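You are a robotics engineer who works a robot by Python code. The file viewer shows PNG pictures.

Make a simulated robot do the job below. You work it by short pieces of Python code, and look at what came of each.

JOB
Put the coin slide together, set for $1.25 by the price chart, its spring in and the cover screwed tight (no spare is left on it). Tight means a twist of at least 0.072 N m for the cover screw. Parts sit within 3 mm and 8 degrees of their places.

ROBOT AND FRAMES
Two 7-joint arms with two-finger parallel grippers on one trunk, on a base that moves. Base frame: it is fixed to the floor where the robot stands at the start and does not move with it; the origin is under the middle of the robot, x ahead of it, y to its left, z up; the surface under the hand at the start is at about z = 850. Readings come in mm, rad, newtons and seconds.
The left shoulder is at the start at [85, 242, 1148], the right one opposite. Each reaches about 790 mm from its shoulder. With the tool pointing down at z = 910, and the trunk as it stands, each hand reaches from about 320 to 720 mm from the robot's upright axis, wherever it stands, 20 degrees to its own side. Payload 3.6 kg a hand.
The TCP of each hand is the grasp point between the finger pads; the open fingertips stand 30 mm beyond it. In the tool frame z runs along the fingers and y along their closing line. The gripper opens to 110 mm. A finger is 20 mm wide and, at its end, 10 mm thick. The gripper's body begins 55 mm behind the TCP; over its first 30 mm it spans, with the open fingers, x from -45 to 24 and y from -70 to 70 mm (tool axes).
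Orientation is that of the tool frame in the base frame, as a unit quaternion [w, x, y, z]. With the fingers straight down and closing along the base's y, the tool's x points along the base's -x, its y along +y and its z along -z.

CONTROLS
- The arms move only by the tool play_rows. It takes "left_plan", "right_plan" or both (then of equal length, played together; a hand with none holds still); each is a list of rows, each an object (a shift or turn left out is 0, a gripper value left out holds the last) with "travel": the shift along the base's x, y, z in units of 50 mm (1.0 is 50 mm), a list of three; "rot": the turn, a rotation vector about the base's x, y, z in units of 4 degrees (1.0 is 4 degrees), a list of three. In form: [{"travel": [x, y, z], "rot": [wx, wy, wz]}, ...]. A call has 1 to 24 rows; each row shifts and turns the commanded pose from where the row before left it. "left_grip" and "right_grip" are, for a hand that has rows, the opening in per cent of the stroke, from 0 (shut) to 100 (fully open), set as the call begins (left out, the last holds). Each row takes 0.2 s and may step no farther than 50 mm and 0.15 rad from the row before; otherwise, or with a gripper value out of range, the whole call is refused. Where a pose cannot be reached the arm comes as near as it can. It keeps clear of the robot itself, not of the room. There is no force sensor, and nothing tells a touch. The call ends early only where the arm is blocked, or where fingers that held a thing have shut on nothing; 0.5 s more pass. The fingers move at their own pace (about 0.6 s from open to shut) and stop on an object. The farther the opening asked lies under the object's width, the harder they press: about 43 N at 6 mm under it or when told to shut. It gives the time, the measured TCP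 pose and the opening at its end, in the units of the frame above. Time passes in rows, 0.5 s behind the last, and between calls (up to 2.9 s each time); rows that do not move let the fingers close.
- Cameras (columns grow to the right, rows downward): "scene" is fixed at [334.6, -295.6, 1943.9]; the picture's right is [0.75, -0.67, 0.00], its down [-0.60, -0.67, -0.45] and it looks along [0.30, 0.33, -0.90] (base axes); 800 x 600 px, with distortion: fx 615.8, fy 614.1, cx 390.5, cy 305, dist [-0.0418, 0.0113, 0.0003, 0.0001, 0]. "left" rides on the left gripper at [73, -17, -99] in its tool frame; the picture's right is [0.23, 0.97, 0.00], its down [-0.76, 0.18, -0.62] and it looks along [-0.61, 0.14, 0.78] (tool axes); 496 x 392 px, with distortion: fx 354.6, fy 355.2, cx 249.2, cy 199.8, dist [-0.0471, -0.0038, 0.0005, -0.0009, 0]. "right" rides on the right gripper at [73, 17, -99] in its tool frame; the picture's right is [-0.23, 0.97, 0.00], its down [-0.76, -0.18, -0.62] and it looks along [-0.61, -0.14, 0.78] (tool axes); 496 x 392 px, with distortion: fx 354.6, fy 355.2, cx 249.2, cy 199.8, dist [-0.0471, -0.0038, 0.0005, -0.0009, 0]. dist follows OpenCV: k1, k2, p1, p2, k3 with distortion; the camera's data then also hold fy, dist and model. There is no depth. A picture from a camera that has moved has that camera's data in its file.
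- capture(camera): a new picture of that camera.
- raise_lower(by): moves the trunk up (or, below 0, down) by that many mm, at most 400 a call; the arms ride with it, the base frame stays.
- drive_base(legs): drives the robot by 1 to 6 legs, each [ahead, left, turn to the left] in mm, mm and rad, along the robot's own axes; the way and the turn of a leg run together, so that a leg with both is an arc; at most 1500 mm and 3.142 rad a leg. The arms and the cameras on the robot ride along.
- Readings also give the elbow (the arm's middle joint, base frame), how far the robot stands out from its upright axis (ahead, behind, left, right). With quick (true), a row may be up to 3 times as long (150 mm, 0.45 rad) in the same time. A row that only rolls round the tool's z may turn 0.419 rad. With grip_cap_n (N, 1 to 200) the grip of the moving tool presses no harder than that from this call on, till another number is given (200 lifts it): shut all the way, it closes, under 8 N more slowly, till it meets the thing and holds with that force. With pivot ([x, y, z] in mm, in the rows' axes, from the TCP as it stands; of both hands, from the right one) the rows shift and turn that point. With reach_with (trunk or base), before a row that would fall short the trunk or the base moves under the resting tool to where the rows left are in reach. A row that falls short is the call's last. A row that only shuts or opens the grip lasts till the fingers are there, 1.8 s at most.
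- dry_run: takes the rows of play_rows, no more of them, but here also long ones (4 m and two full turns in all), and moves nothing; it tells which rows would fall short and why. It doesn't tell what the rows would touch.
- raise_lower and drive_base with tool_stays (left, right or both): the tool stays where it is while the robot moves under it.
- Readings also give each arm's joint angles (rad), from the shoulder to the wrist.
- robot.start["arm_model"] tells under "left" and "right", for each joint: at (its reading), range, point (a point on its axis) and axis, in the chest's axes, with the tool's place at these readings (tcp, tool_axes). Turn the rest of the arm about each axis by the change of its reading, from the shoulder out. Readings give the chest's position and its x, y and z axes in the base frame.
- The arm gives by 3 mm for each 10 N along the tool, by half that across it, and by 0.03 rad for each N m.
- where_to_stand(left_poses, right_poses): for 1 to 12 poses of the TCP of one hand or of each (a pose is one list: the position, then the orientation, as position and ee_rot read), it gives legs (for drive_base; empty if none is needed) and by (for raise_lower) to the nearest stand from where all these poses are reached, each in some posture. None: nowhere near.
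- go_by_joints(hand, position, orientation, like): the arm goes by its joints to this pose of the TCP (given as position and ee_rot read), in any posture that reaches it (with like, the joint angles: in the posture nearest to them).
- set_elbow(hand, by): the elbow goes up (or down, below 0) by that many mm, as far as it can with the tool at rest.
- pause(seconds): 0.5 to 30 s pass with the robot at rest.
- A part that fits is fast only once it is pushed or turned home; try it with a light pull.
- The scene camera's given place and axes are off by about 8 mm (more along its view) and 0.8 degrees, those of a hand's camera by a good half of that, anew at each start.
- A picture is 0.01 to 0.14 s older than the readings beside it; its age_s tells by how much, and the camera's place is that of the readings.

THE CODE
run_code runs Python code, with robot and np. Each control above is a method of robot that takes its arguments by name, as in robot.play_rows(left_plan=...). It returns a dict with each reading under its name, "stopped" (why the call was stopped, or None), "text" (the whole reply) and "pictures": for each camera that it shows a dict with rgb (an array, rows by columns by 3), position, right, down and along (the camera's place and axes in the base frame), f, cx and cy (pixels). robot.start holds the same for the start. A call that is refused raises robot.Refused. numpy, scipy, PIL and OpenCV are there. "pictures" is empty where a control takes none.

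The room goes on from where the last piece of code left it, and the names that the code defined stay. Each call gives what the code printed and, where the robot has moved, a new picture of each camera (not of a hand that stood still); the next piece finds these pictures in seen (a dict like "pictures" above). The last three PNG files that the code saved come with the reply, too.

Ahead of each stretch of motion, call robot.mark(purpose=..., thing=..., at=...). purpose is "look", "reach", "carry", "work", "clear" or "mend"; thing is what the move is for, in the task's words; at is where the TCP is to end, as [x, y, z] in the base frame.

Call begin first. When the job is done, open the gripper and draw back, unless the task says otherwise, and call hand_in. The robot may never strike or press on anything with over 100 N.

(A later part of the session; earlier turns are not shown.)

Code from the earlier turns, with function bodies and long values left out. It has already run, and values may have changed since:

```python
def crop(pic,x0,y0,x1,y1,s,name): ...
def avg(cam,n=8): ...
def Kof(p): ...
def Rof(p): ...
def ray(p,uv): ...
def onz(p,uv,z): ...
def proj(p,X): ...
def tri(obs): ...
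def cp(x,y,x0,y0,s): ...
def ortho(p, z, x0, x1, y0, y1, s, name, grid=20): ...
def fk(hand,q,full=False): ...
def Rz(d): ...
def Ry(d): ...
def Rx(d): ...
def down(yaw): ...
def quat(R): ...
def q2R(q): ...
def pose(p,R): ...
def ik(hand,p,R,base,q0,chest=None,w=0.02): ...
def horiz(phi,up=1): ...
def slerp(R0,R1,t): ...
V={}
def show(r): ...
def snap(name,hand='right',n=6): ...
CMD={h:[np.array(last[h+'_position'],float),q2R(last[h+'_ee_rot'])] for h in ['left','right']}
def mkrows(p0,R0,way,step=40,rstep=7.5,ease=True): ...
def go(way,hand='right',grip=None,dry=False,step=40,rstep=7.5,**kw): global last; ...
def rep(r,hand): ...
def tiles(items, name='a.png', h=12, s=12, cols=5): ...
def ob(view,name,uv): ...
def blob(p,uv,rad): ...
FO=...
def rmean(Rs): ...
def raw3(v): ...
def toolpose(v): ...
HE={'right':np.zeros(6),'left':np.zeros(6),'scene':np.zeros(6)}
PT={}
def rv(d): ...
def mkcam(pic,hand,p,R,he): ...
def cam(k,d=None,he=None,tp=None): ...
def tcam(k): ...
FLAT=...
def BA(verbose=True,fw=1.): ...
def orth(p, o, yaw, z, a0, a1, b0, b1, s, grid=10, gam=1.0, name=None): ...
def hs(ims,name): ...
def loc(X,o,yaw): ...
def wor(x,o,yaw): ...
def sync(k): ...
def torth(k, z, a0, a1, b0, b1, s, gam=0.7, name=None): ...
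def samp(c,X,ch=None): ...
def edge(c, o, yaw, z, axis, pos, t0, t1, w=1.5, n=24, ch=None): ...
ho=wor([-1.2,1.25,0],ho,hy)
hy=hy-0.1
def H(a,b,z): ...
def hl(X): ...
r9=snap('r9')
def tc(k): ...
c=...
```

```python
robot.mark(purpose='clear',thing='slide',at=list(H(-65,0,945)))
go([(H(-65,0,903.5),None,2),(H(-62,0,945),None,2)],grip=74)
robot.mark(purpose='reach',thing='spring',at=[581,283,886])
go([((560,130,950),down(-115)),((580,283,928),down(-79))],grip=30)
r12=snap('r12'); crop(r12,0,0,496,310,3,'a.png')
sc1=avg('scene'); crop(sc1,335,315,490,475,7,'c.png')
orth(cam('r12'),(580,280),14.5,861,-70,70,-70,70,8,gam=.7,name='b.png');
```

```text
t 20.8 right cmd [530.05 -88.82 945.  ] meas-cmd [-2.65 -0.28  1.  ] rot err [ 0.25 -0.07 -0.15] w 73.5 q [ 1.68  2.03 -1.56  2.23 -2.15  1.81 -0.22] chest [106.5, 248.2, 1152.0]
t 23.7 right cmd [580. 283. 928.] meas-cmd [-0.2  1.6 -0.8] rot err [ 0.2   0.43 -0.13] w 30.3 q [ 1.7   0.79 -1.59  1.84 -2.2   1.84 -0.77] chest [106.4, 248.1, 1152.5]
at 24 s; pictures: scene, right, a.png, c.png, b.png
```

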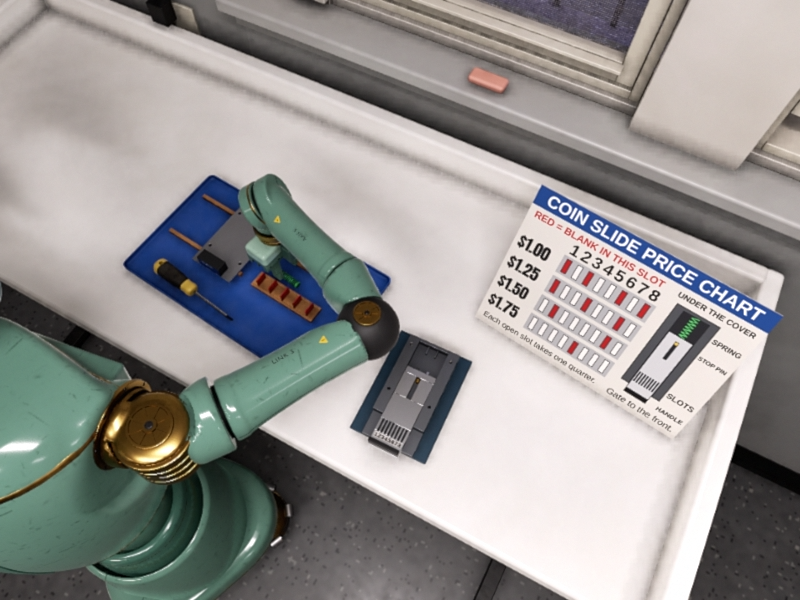

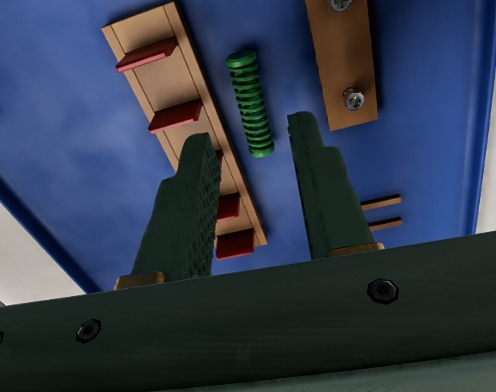

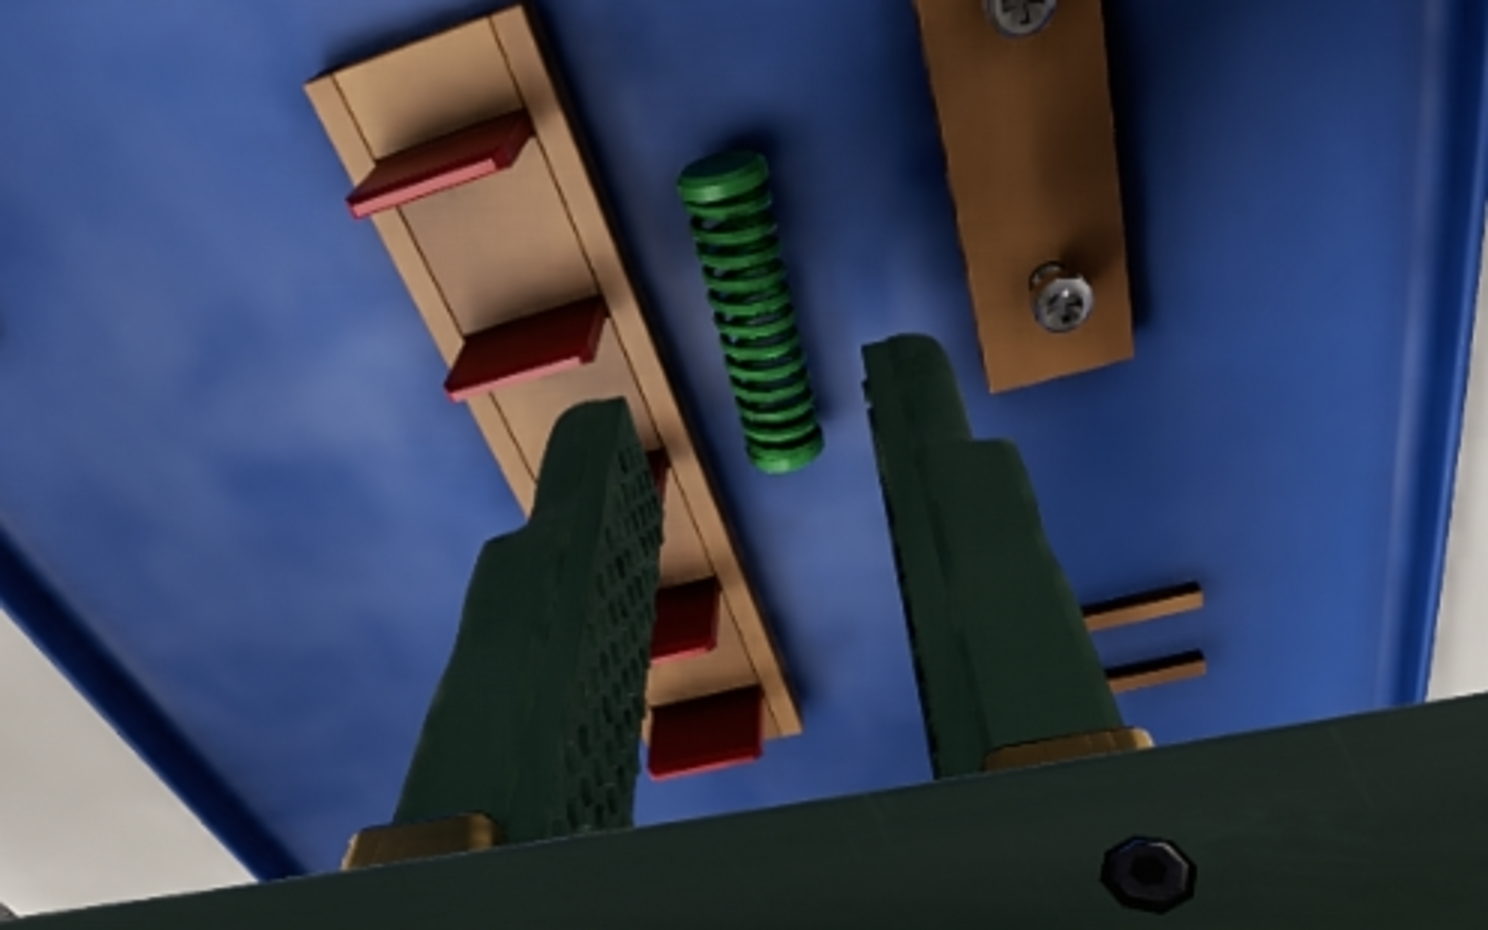

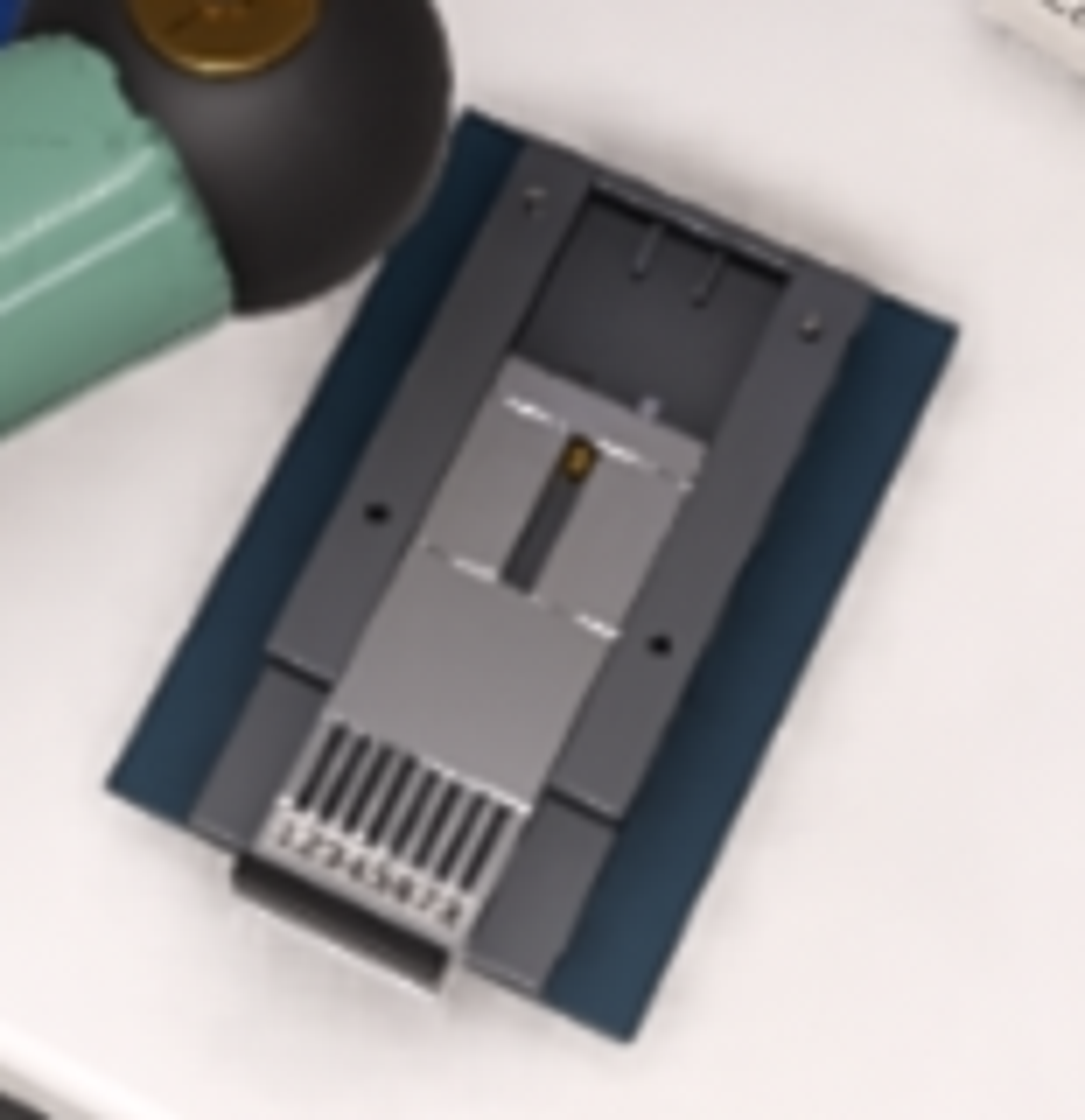

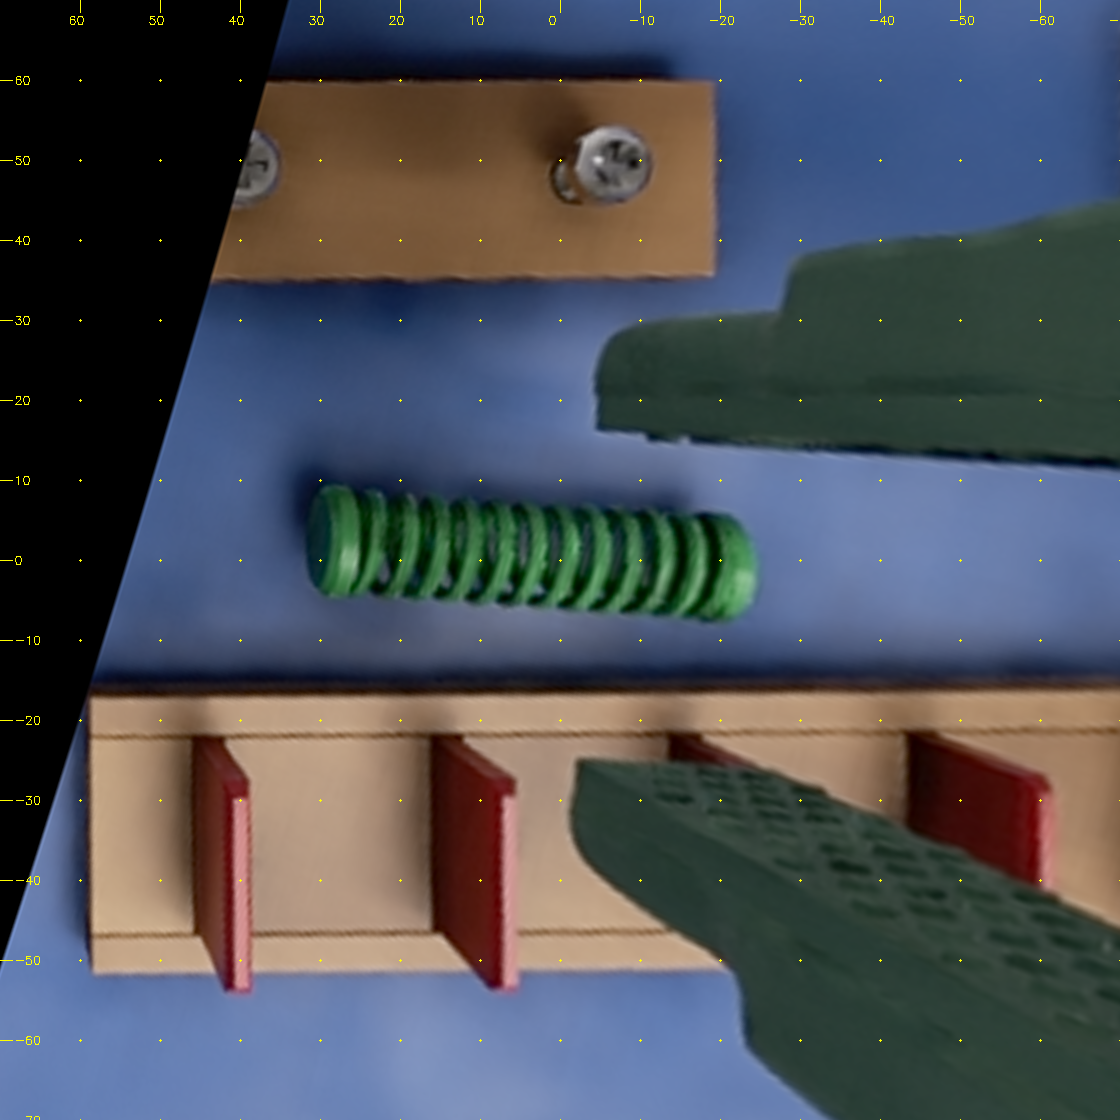

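```python
def obs(v,fr,**k):
    for n,a in k.items(): ob(v,n,cp(*a,*fr))
F3=(0,0,3)
obs('r12',F3,rkFL=(304,86),rkBL=(521,4),rkBR=(802,733),srFR=(991,393),srBR=(1134,357))
obs('r2',F3,rkFL=(869,663),rkBL=(970,651),srFL=(1127,626),srBL=(1204,617))
obs('r1',(110,60,5),rkFL=(241,456),rkBL=(254,583),srFL=(280,750),srBL=(289,818))
obs('sc',(130,160,5),rkFL=(605,621),rkBR=(958,740),rkFR=(903,808),srFL=(741,464),srBL=(778,423),srBR=(932,517),srFR=(893,561))
obs('l0',(100,40,4),rkFL=(571,412),rkBL=(574,505),rkFR=(95,427),rkBR=(120,517),srFL=(581,630),srBL=(582,683),srFR=(353,634),srBR=(362,688))
obs('r9',F3,holeL=(273,47),railLo=(368,421),railRo=(1136,251),baseFR=(1248,424))
FO+=[('r12',(1,-1),cp(624,397,*F3)),('r12',(1,1),cp(862,346,*F3))]
FLAT+=[['rkFL','rkBL','rkBR','rkFR'],['srFL','srBL','srFR','srBR']]
BA()
to=np.array([580,280,0.]); ty=14.7
def T(a,b,z): return wor([a,b,z],to,ty)
def tl(X): return loc(X,to,ty)
for n in FLAT[-1]+FLAT[-2]: print(n,tl(PT[n]))
def tr(*o):
    X,e=tri([(cam(v),cp(*a,*fr)) for v,fr,a in o]); return X,e
X,e=tr(('r12',F3,(354,214)),('r2',F3,(897,734)),('r1',(110,60,5),(155,523))); print('blank top front',tl(X),e)
X,e=tr(('r12',F3,(492,167)),('r2',F3,(959,726)),('r1',(110,60,5),(168,603))); print('blank top back',tl(X),e)
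X,e=tr(('r12',F3,(1021,5)),('r2',F3,(1174,680)),('r1',(110,60,5),(207,808))); print('screw1',tl(X),e)
X,e=tr(('r12',F3,(757,330)),('sc',(130,160,5),(793,592)),('l0',(100,40,4),(411,556))); print('spring',tl(X),e)
hs([orth(cam(k),to,ty,861,-40,30,-35,45,6,gam=.7) for k in ['r12','l0','r2']],'a.png')
crop(r12,90,0,400,180,5,'b.png')
c=dict(cam('sc')); c['rgb']=sc1['rgb']; orth(c,ho,hy,882,20,130,-60,60,7,gam=.7,name='c.png');
c=tcam('r12')
for a in [(862,346),(925,334),(950,360),(972,440),(1010,440),(1024,470),(1050,560),(1120,730),(483,541),(527,525),(555,420)]:
    d=ray(c,cp(*a,*F3))[0]; print(a,c['position']+d*(10-c['position'][0])/d[0])
```

```text
l0 rms 0.2 d [ 0.56  0.49 -0.08  0.01 -0.    0.01] []
r0 rms 0.24 d [ 0.39  0.6   0.28 -0.01 -0.02  0.02] []
r1 rms 0.27 d [ 0.13 -0.14 -0.12 -0.02  0.01 -0.  ] [('gateBL', array([-0.84, -0.09])), ('gateFL', array([-0.36,  0.78]))]
r12 rms 0.14 d [ 0.05 -0.16  0.07 -0.01 -0.01 -0.01] []
r2 rms 0.22 d [-0.14  0.1   0.11 -0.01  0.    0.  ] []
r3 rms 0.12 d [ 0.41 -0.04 -0.29 -0.   -0.02 -0.  ] []
r4 rms 0.14 d [-0.32  0.51  0.14  0.02  0.    0.01] []
r6 rms 0.12 d [-0.13 -0.19  0.09 -0.01  0.01 -0.01] []
r7 rms 0.08 d [-0.   -0.3   0.17 -0.03 -0.   -0.01] []
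r8 rms 0.11 d [-0.27  0.1  -0.13  0.01 -0.    0.03] []
r9 rms 0.11 d [ 0.25  0.15 -0.14  0.    0.   -0.02] []
sc rms 0.21 d [-0.  0. -0. -0.  0.  0.] []
finger r3 -1 -1 [0.41 0.73]
finger r3 -1 1 [ 0.36 -1.35]
finger r12 1 -1 [ 0.76 -0.28]
{'right': array([-1.27, -1.87,  1.97, -0.07, -0.33, -0.13]), 'left': array([-2.37,  2.03,  3.27, -0.36, -0.04, -0.05]), 'scene': array([ 4.03, -1.29, -1.51, -0.2 ,  0.18,  0.18])} [-0.34  0.58] sd [0.33 0.24 0.39 0.07 0.08 0.07]
srFL [ 35.61  58.52 858.71]
srBL [ 60.48  58.1  858.68]
srFR [ 35.76 -20.95 858.66]
srBR [ 60.42 -21.05 858.66]
rkFL [-51.84  58.39 860.01]
rkBL [-17.24  58.52 860.07]
rkBR [-17.06 -91.19 860.05]
rkFR [-51.13 -91.31 860.05]
blank top front [-45.66  43.11 878.94] [0.46, 0.26, 0.18]
blank top back [-24.67  43.23 879.35] [0.73, 0.25, 0.2]
screw1 [ 48.49  40.12 868.28] [1.37, 0.61, 0.27]
spring [  0.47   3.01 861.28] [0.08, 0.14, 0.23]
(862, 346) [10.   15.99 29.41]
(925, 334) [10.   24.09 29.09]
(950, 360) [10.   26.03 20.86]
(972, 440) [10.   25.55  2.05]
(1010, 440) [10.   29.33  0.61]
(1024, 470) [10.   29.57 -5.43]
(1050, 560) [ 10.    28.86 -20.42]
(1120, 730) [ 10.    29.38 -41.75]
(483, 541) [ 10.   -29.95   1.08]
(527, 525) [ 10.   -24.9    2.59]
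(555, 420) [ 10.   -25.15  26.85]
at 24 s; pictures: a.png, b.png, c.png
```

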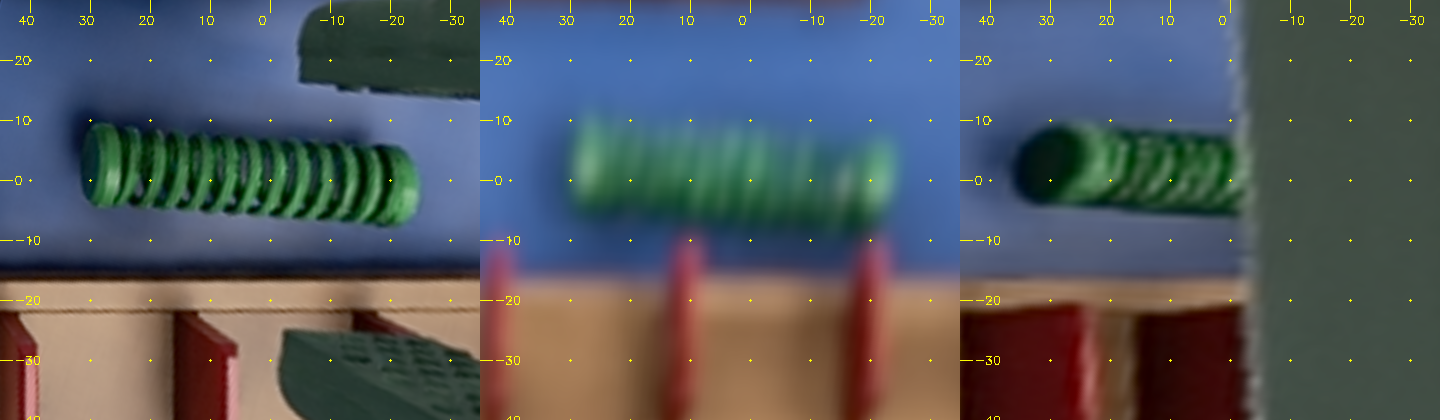

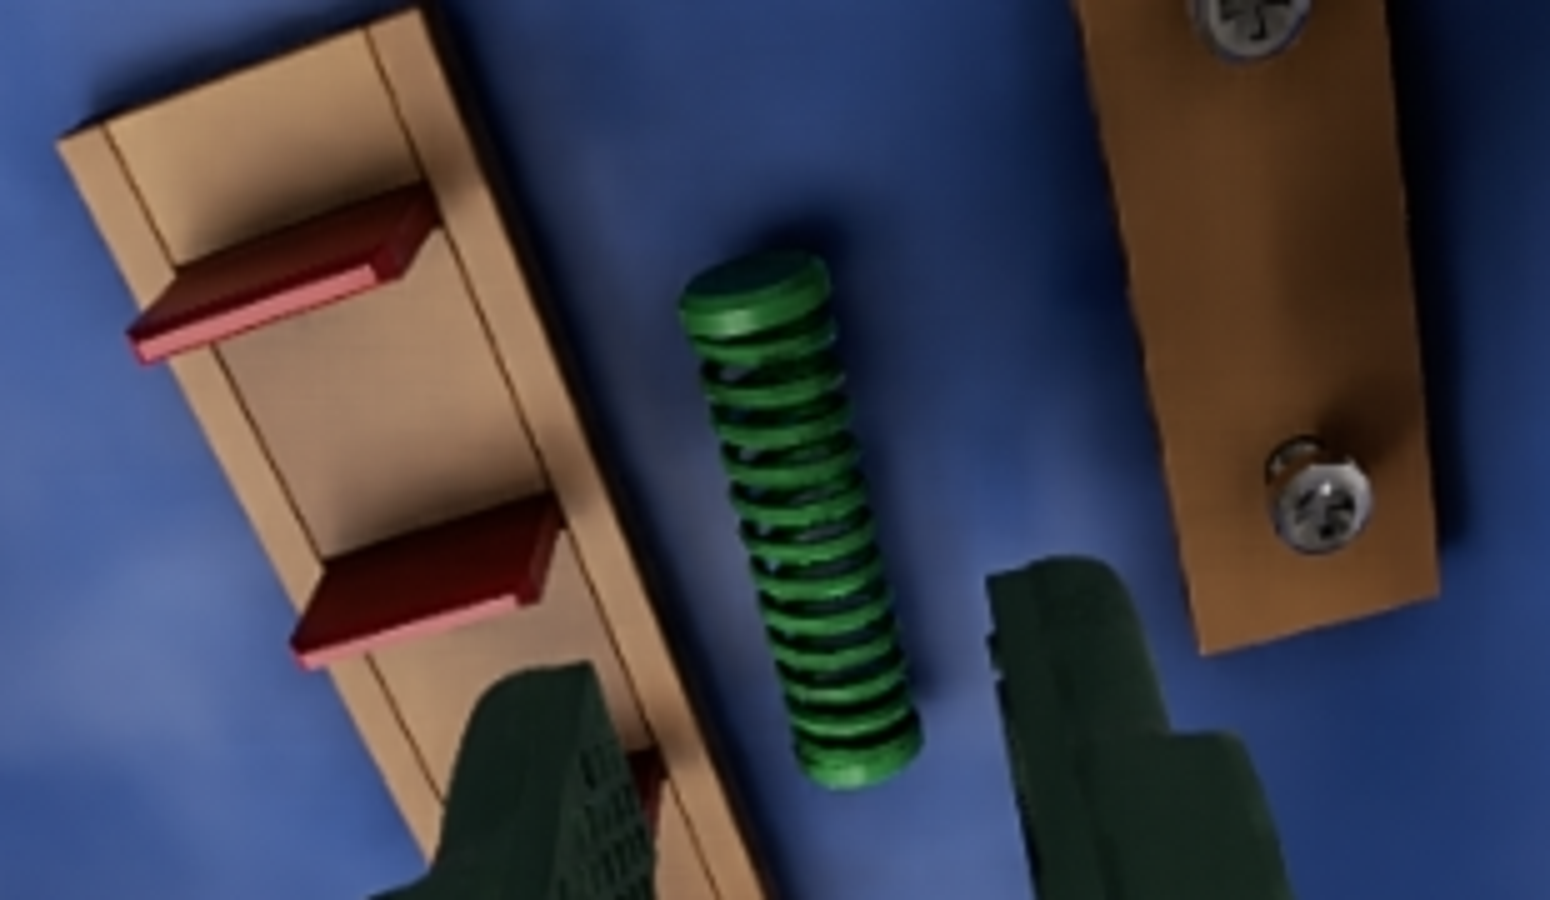

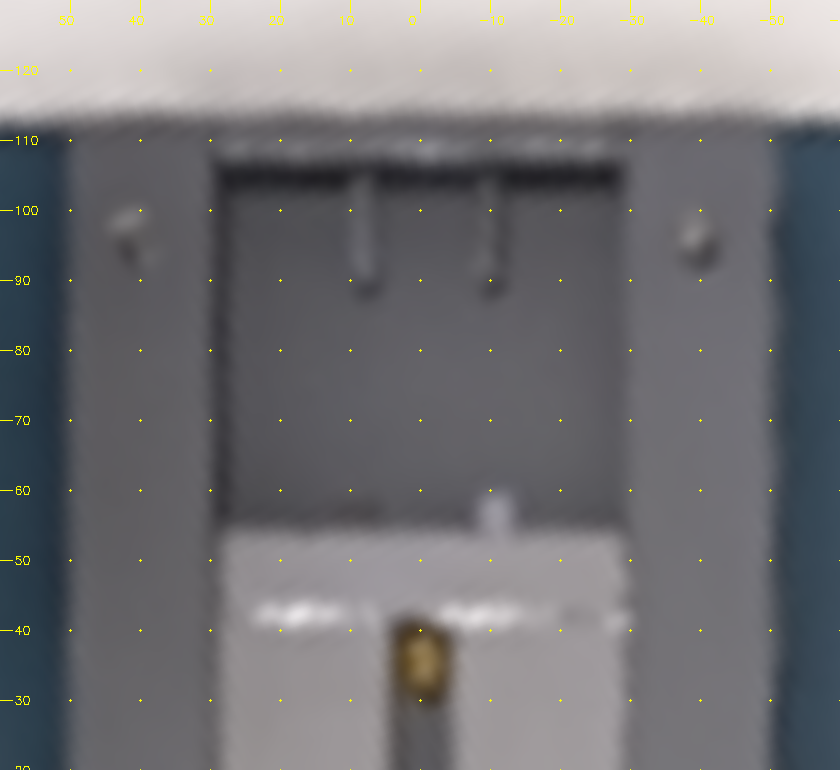

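```python
sync('r12')
robot.mark(purpose='reach',thing='spring',at=list(T(3.4,0.2,888.3)))
go([(T(1.2,0.3,915),down(10.8-90),2),(T(1.2,0.3,893),None,2)],grip=17.5)
r13=snap('r13'); crop(r13,90,20,400,220,4.5,'a.png'); c=cam('r13'); print(tl(c['tp']))
orth(c,to,ty,861,-40,40,-45,45,10,gam=.7,name='b.png');
```

```text
sync r12 actual-cmd [-0.07  1.18 -0.19] [ 0.21  0.34 -0.09]
t 24.8 right cmd [581.08 280.59 893.  ] meas-cmd [-0.58 -0.19 -0.8 ] rot err [-0.16 -0.02  0.16] w 17.4 q [ 1.63  0.79 -1.62  1.83 -2.24  1.77 -0.74] chest [106.4, 248.2, 1152.4]
[  1.34   0.26 892.74]
at 25 s; pictures: scene, right, a.png, b.png
```

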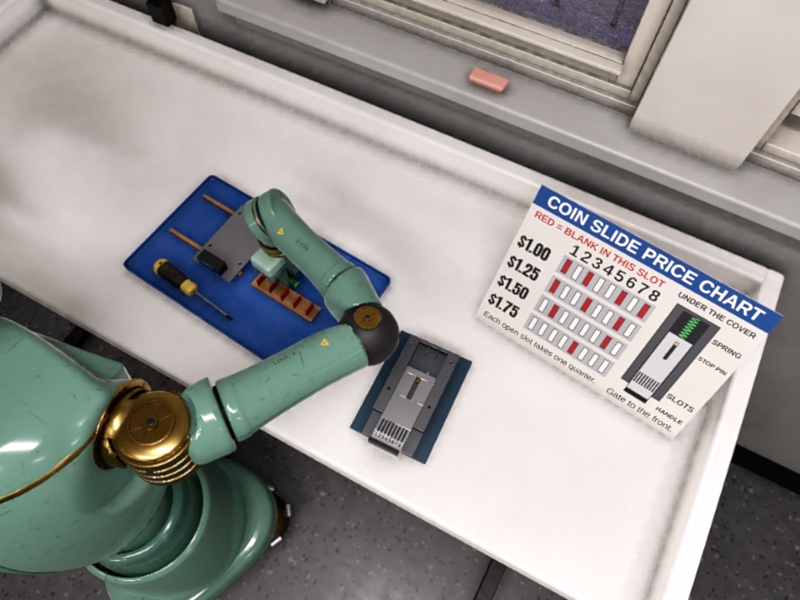

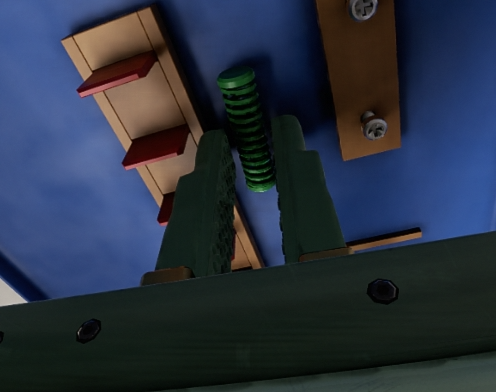

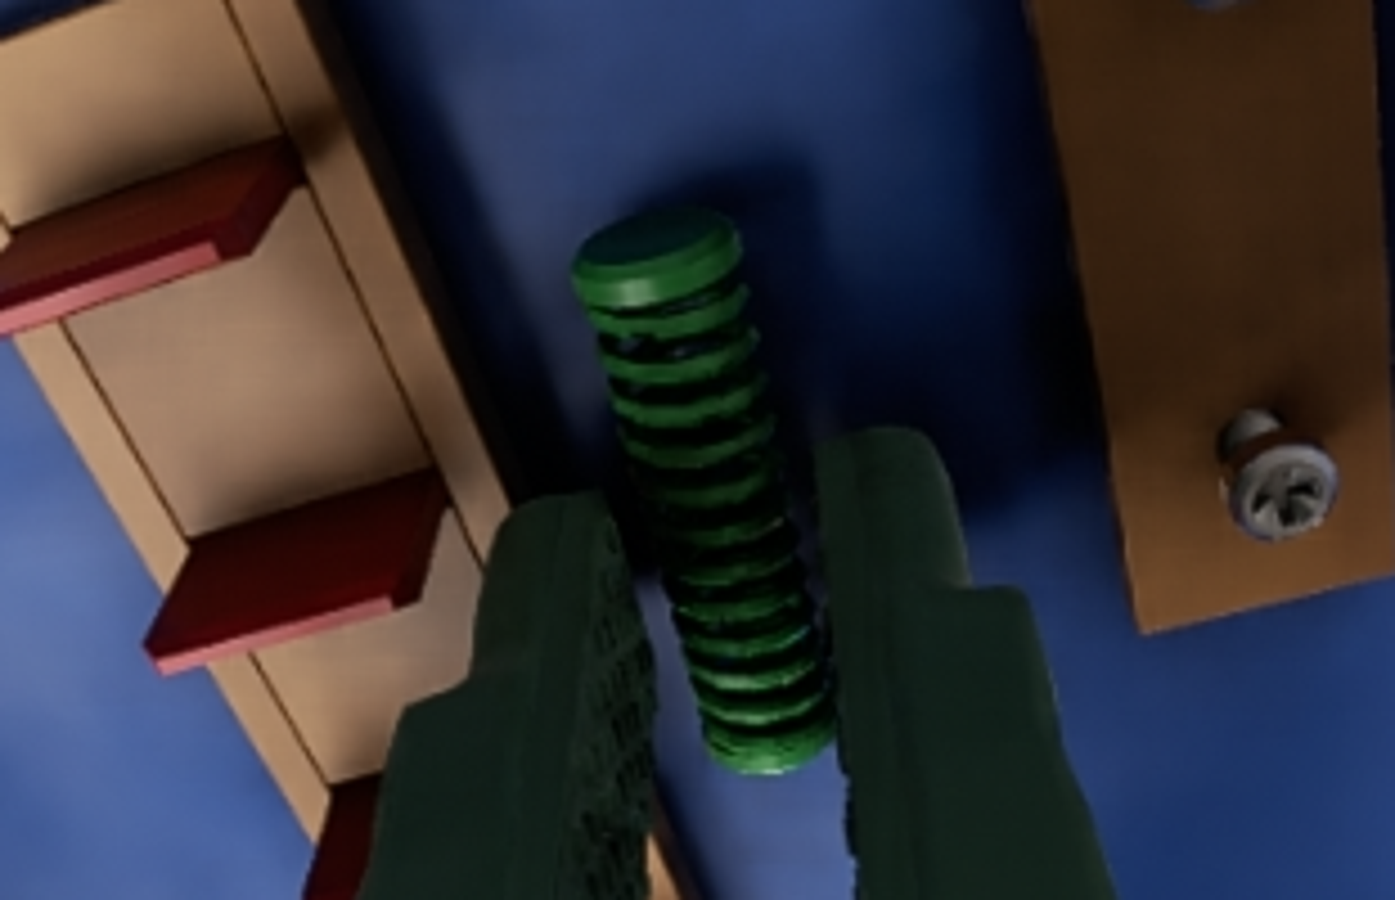

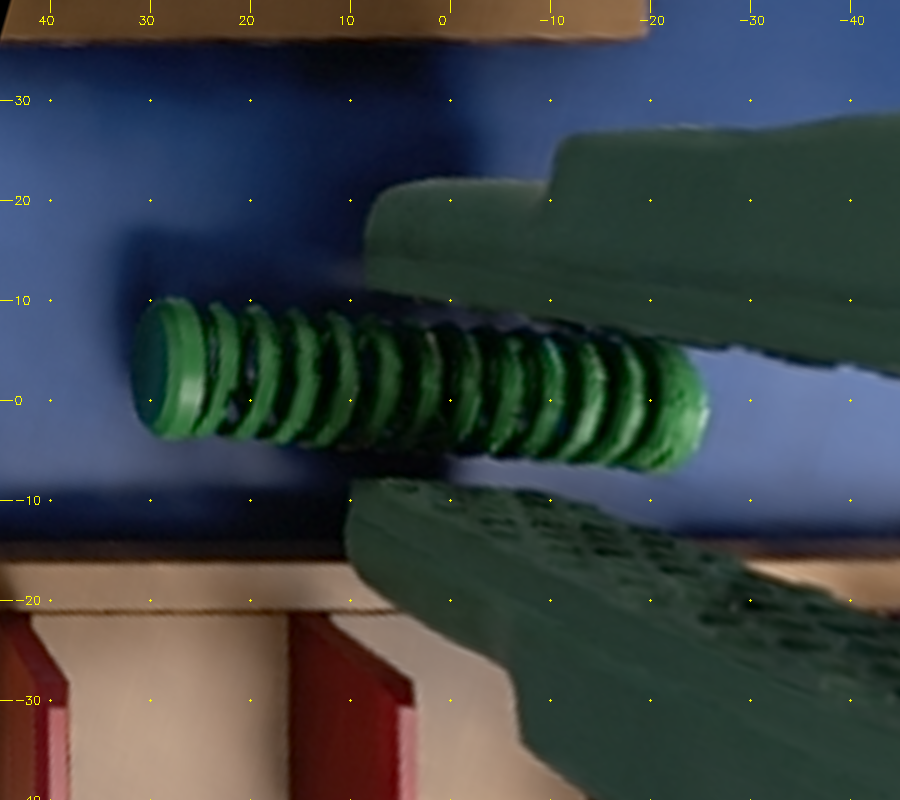

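```python
go([(T(3.7,0.2,891.5),None,1),(T(4.0,0.2,888.0),None,2)])
go([(CMD['right'][0],None,1)],grip=0,grip_cap_n=20)
r14=snap('r14')
robot.mark(purpose='carry',thing='spring',at=list(H(78,0,900)))
go([(T(5,0,905),None,1),(T(5,-8,930),None,1)])
r15=snap('r15')
hs([torth(k,27,-40,45,-35,35,10) for k in ['r14','r15']],'b.png')
```

```text
t 25.8 right cmd [583.82 281.21 888.  ] meas-cmd [-0.52 -1.11 -0.4 ] rot err [-0.16 -0.02  0.16] w 17.4 q [ 1.62  0.79 -1.62  1.81 -2.24  1.76 -0.74] chest [106.4, 248.3, 1152.4]
t 26.6 right cmd [583.82 281.21 888.  ] meas-cmd [-1.02 -0.71 -0.4 ] rot err [-0.16 -0.02  0.23] w 13.3 q [ 1.62  0.78 -1.62  1.81 -2.24  1.76 -0.74] chest [106.4, 248.2, 1152.4]
t 27.5 right cmd [586.87 273.53 930.  ] meas-cmd [-0.37 -1.03  0.5 ] rot err [-0.16 -0.02  0.23] w 13.3 q [ 1.71  0.82 -1.6   1.85 -2.2   1.84 -0.79] chest [106.3, 248.2, 1152.4]
at 27 s; pictures: scene, right, b.png
```

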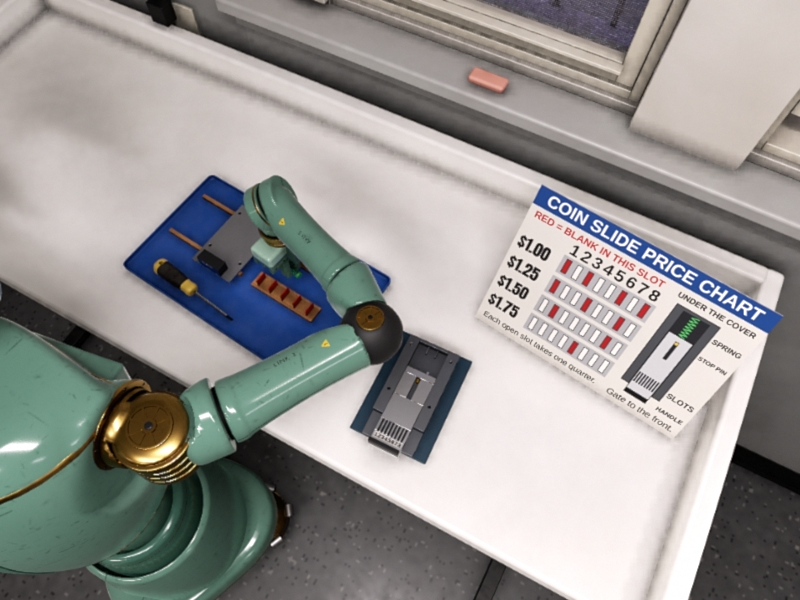

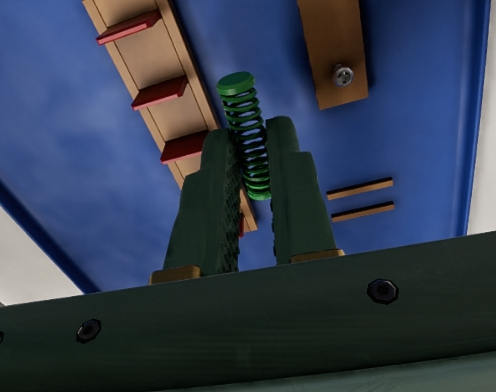

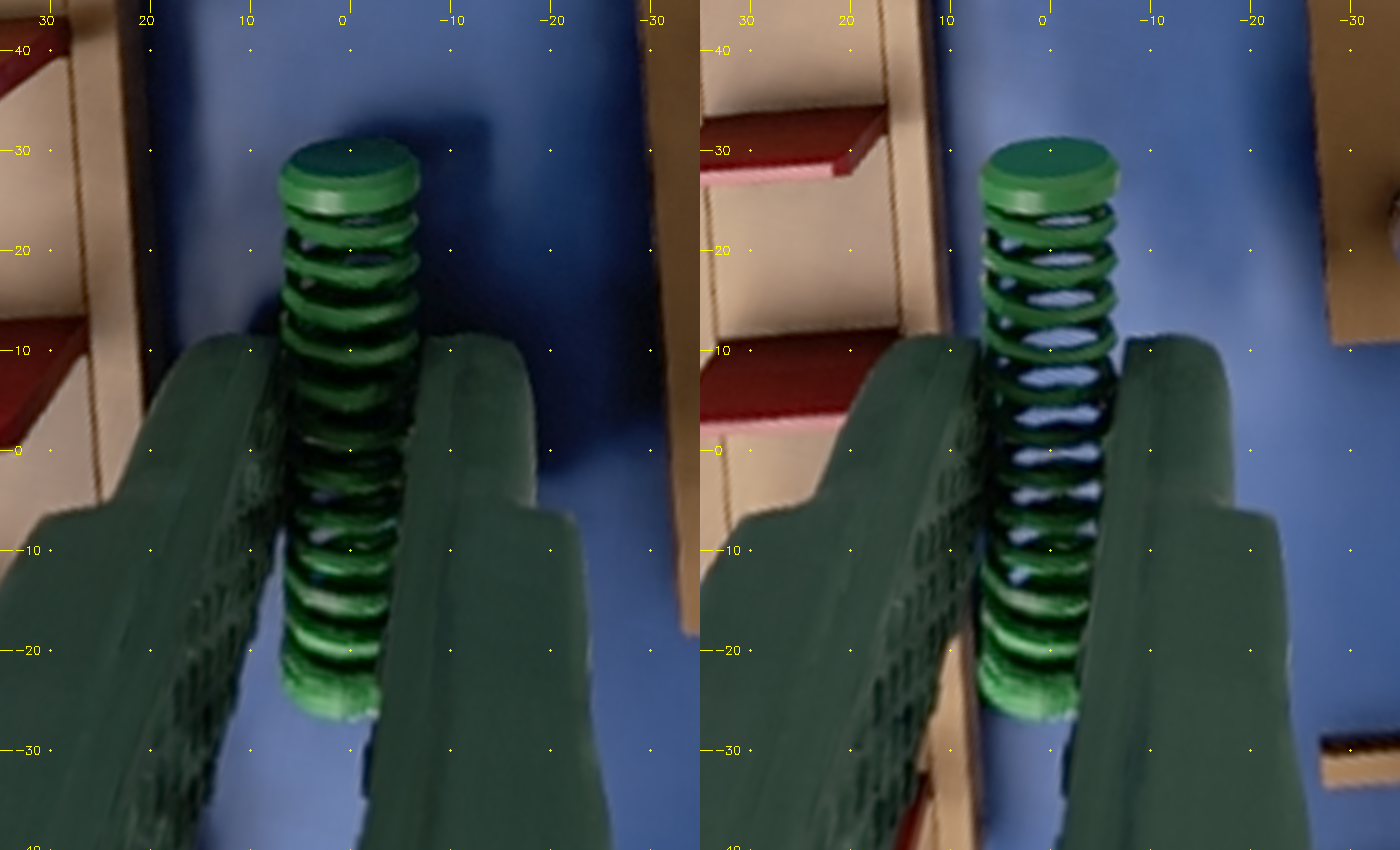

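```python
go([(H(78,25,940),down(hy-180)),(H(78,0,921),None,2)],step=45,rstep=8)
r16=snap('r16'); crop(r16,0,0,496,310,3,'a.png'); c=cam('r16'); print(hl(c['tp']))
orth(c,ho,hy,882.2,10,130,-60,60,9,gam=.7,name='b.png');
```

```text
t 30.9 right cmd [659.7  -35.99 921.  ] meas-cmd [-1.4   0.19 -1.  ] rot err [-0.11 -0.02 -0.02] w 13.3 q [ 1.56  1.56 -1.49  1.77 -2.14  1.75 -0.19] chest [106.4, 248.0, 1152.4]
[ 77.21   0.15 920.88]
at 31 s; pictures: scene, right, a.png, b.png
```

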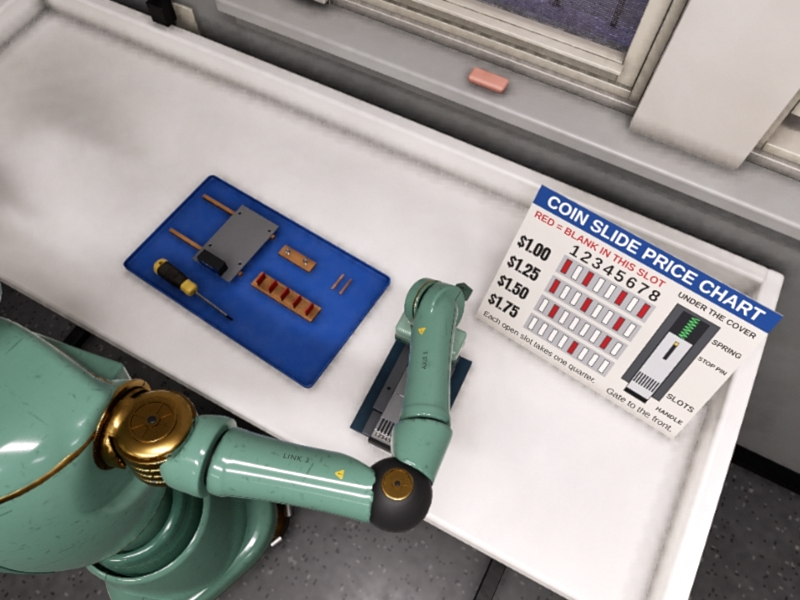

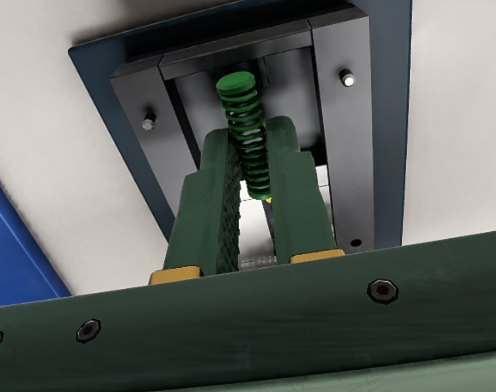

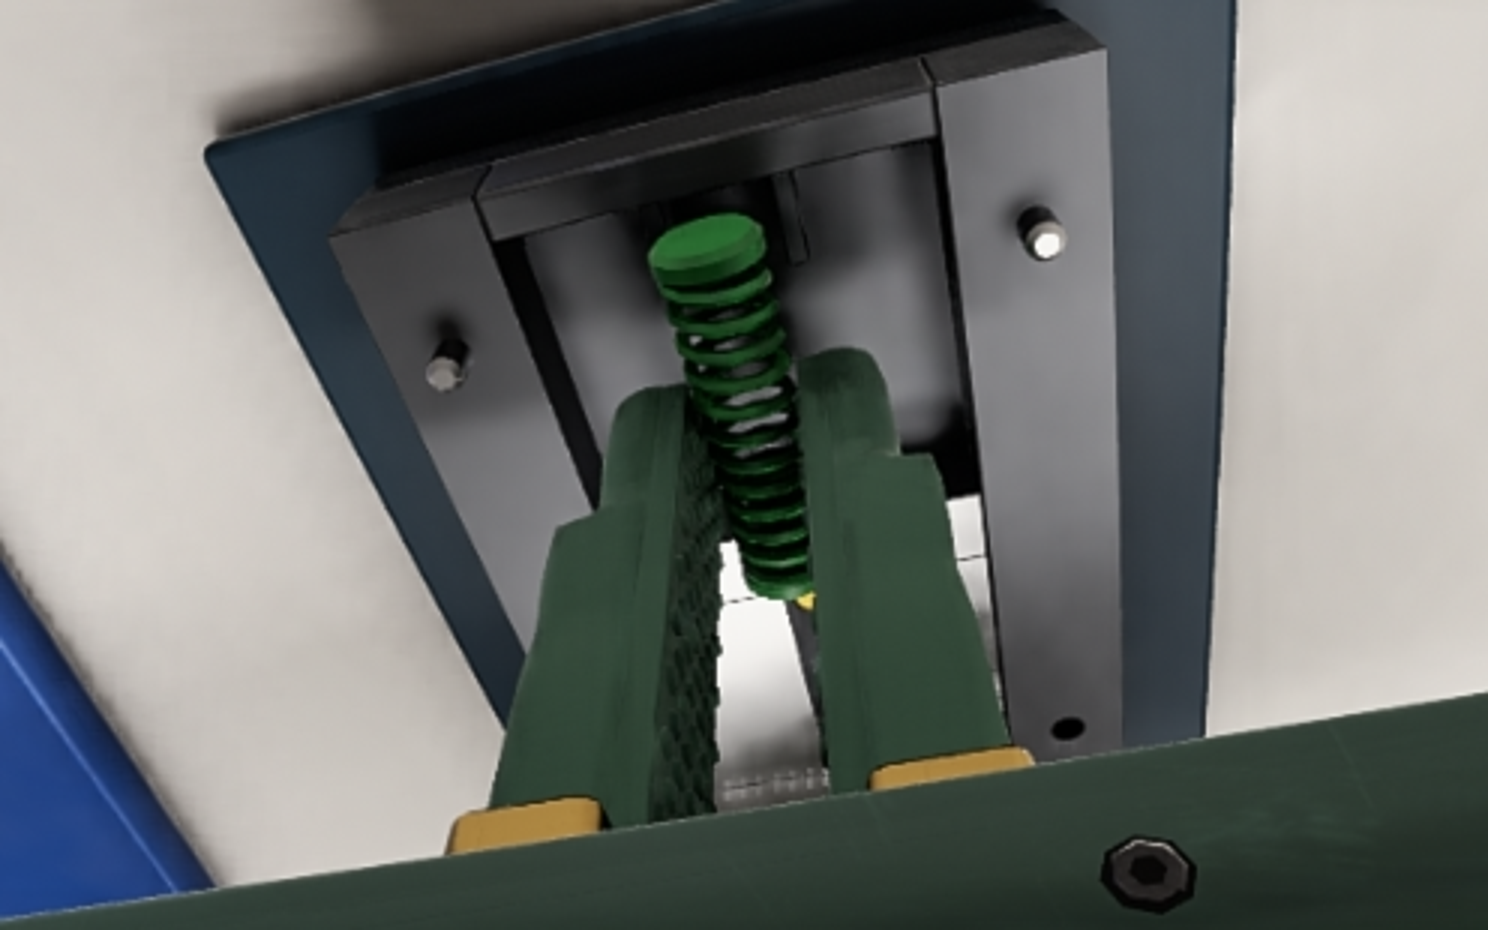

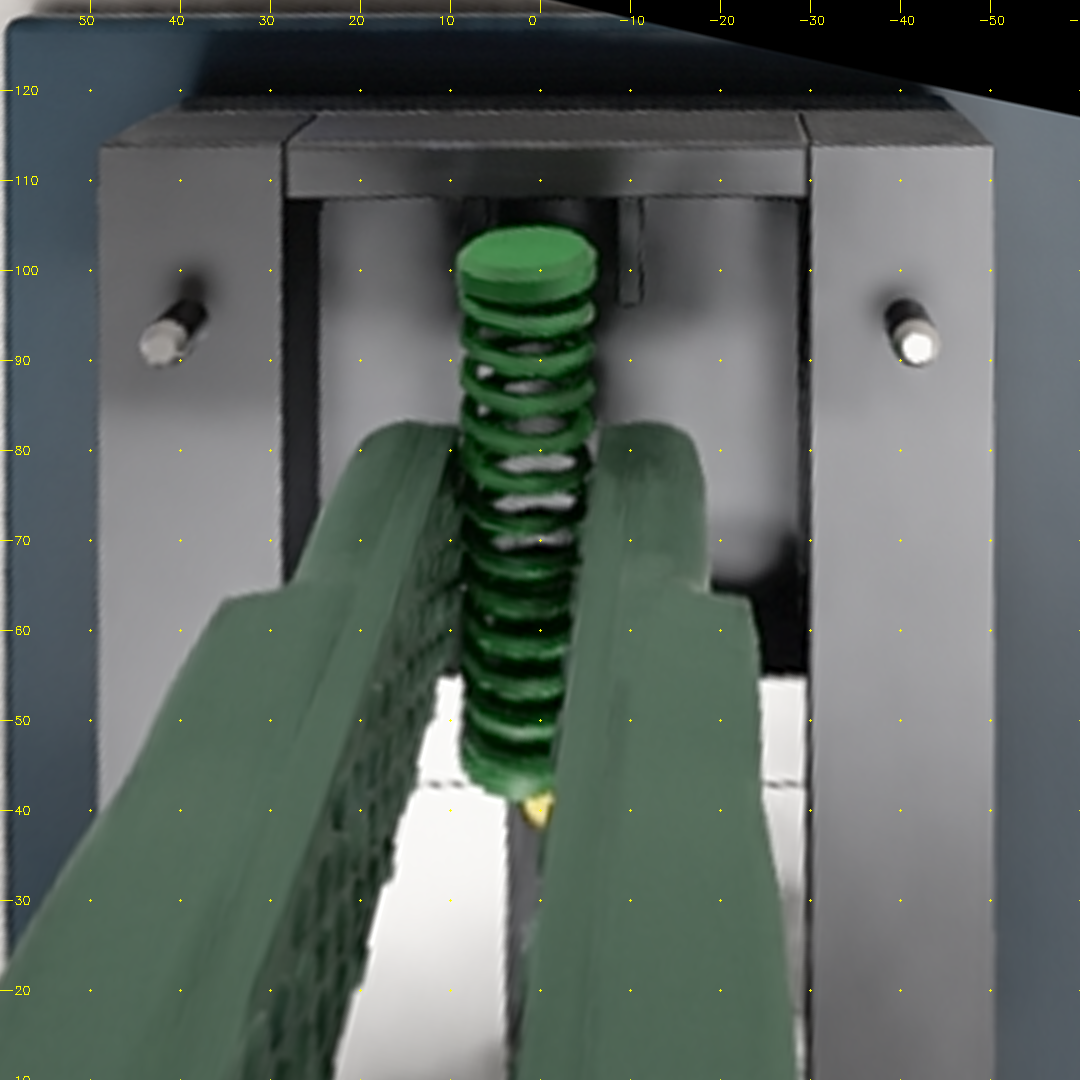

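```python
obs('r16',F3,baseBL=(204,150),railLb=(329,238),railRb=(1107,48),wallL=(492,242),wallR=(938,135))
ob('r16','holeR',blob(r16,cp(1068,728,*F3),7))
sync('r16')
go([(H(78.1,-0.75,917.5),down(hy-180),1),(H(78.1,-0.75,909),None,3)])
r17=snap('r17'); crop(r17,90,20,400,220,4.5,'a.png'); c=cam('r17'); print(hl(c['tp']))
hs([torth(k,27,-40,45,-35,35,10) for k in ['r16','r17']],'b.png')
```

```text
sync r16 actual-cmd [-0.79 -0.16 -0.12] [-0.11 -0.07 -0.04]
t 32.0 right cmd [660.07 -36.65 909.  ] meas-cmd [ 0.53  0.05 -0.9 ] rot err [-0.11 -0.02 -0.02] w 13.3 q [ 1.54  1.56 -1.51  1.76 -2.13  1.71 -0.18] chest [106.4, 248.0, 1152.4]
[ 78.48  -0.5  908.4 ]
at 32 s; pictures: scene, right, a.png, b.png
```

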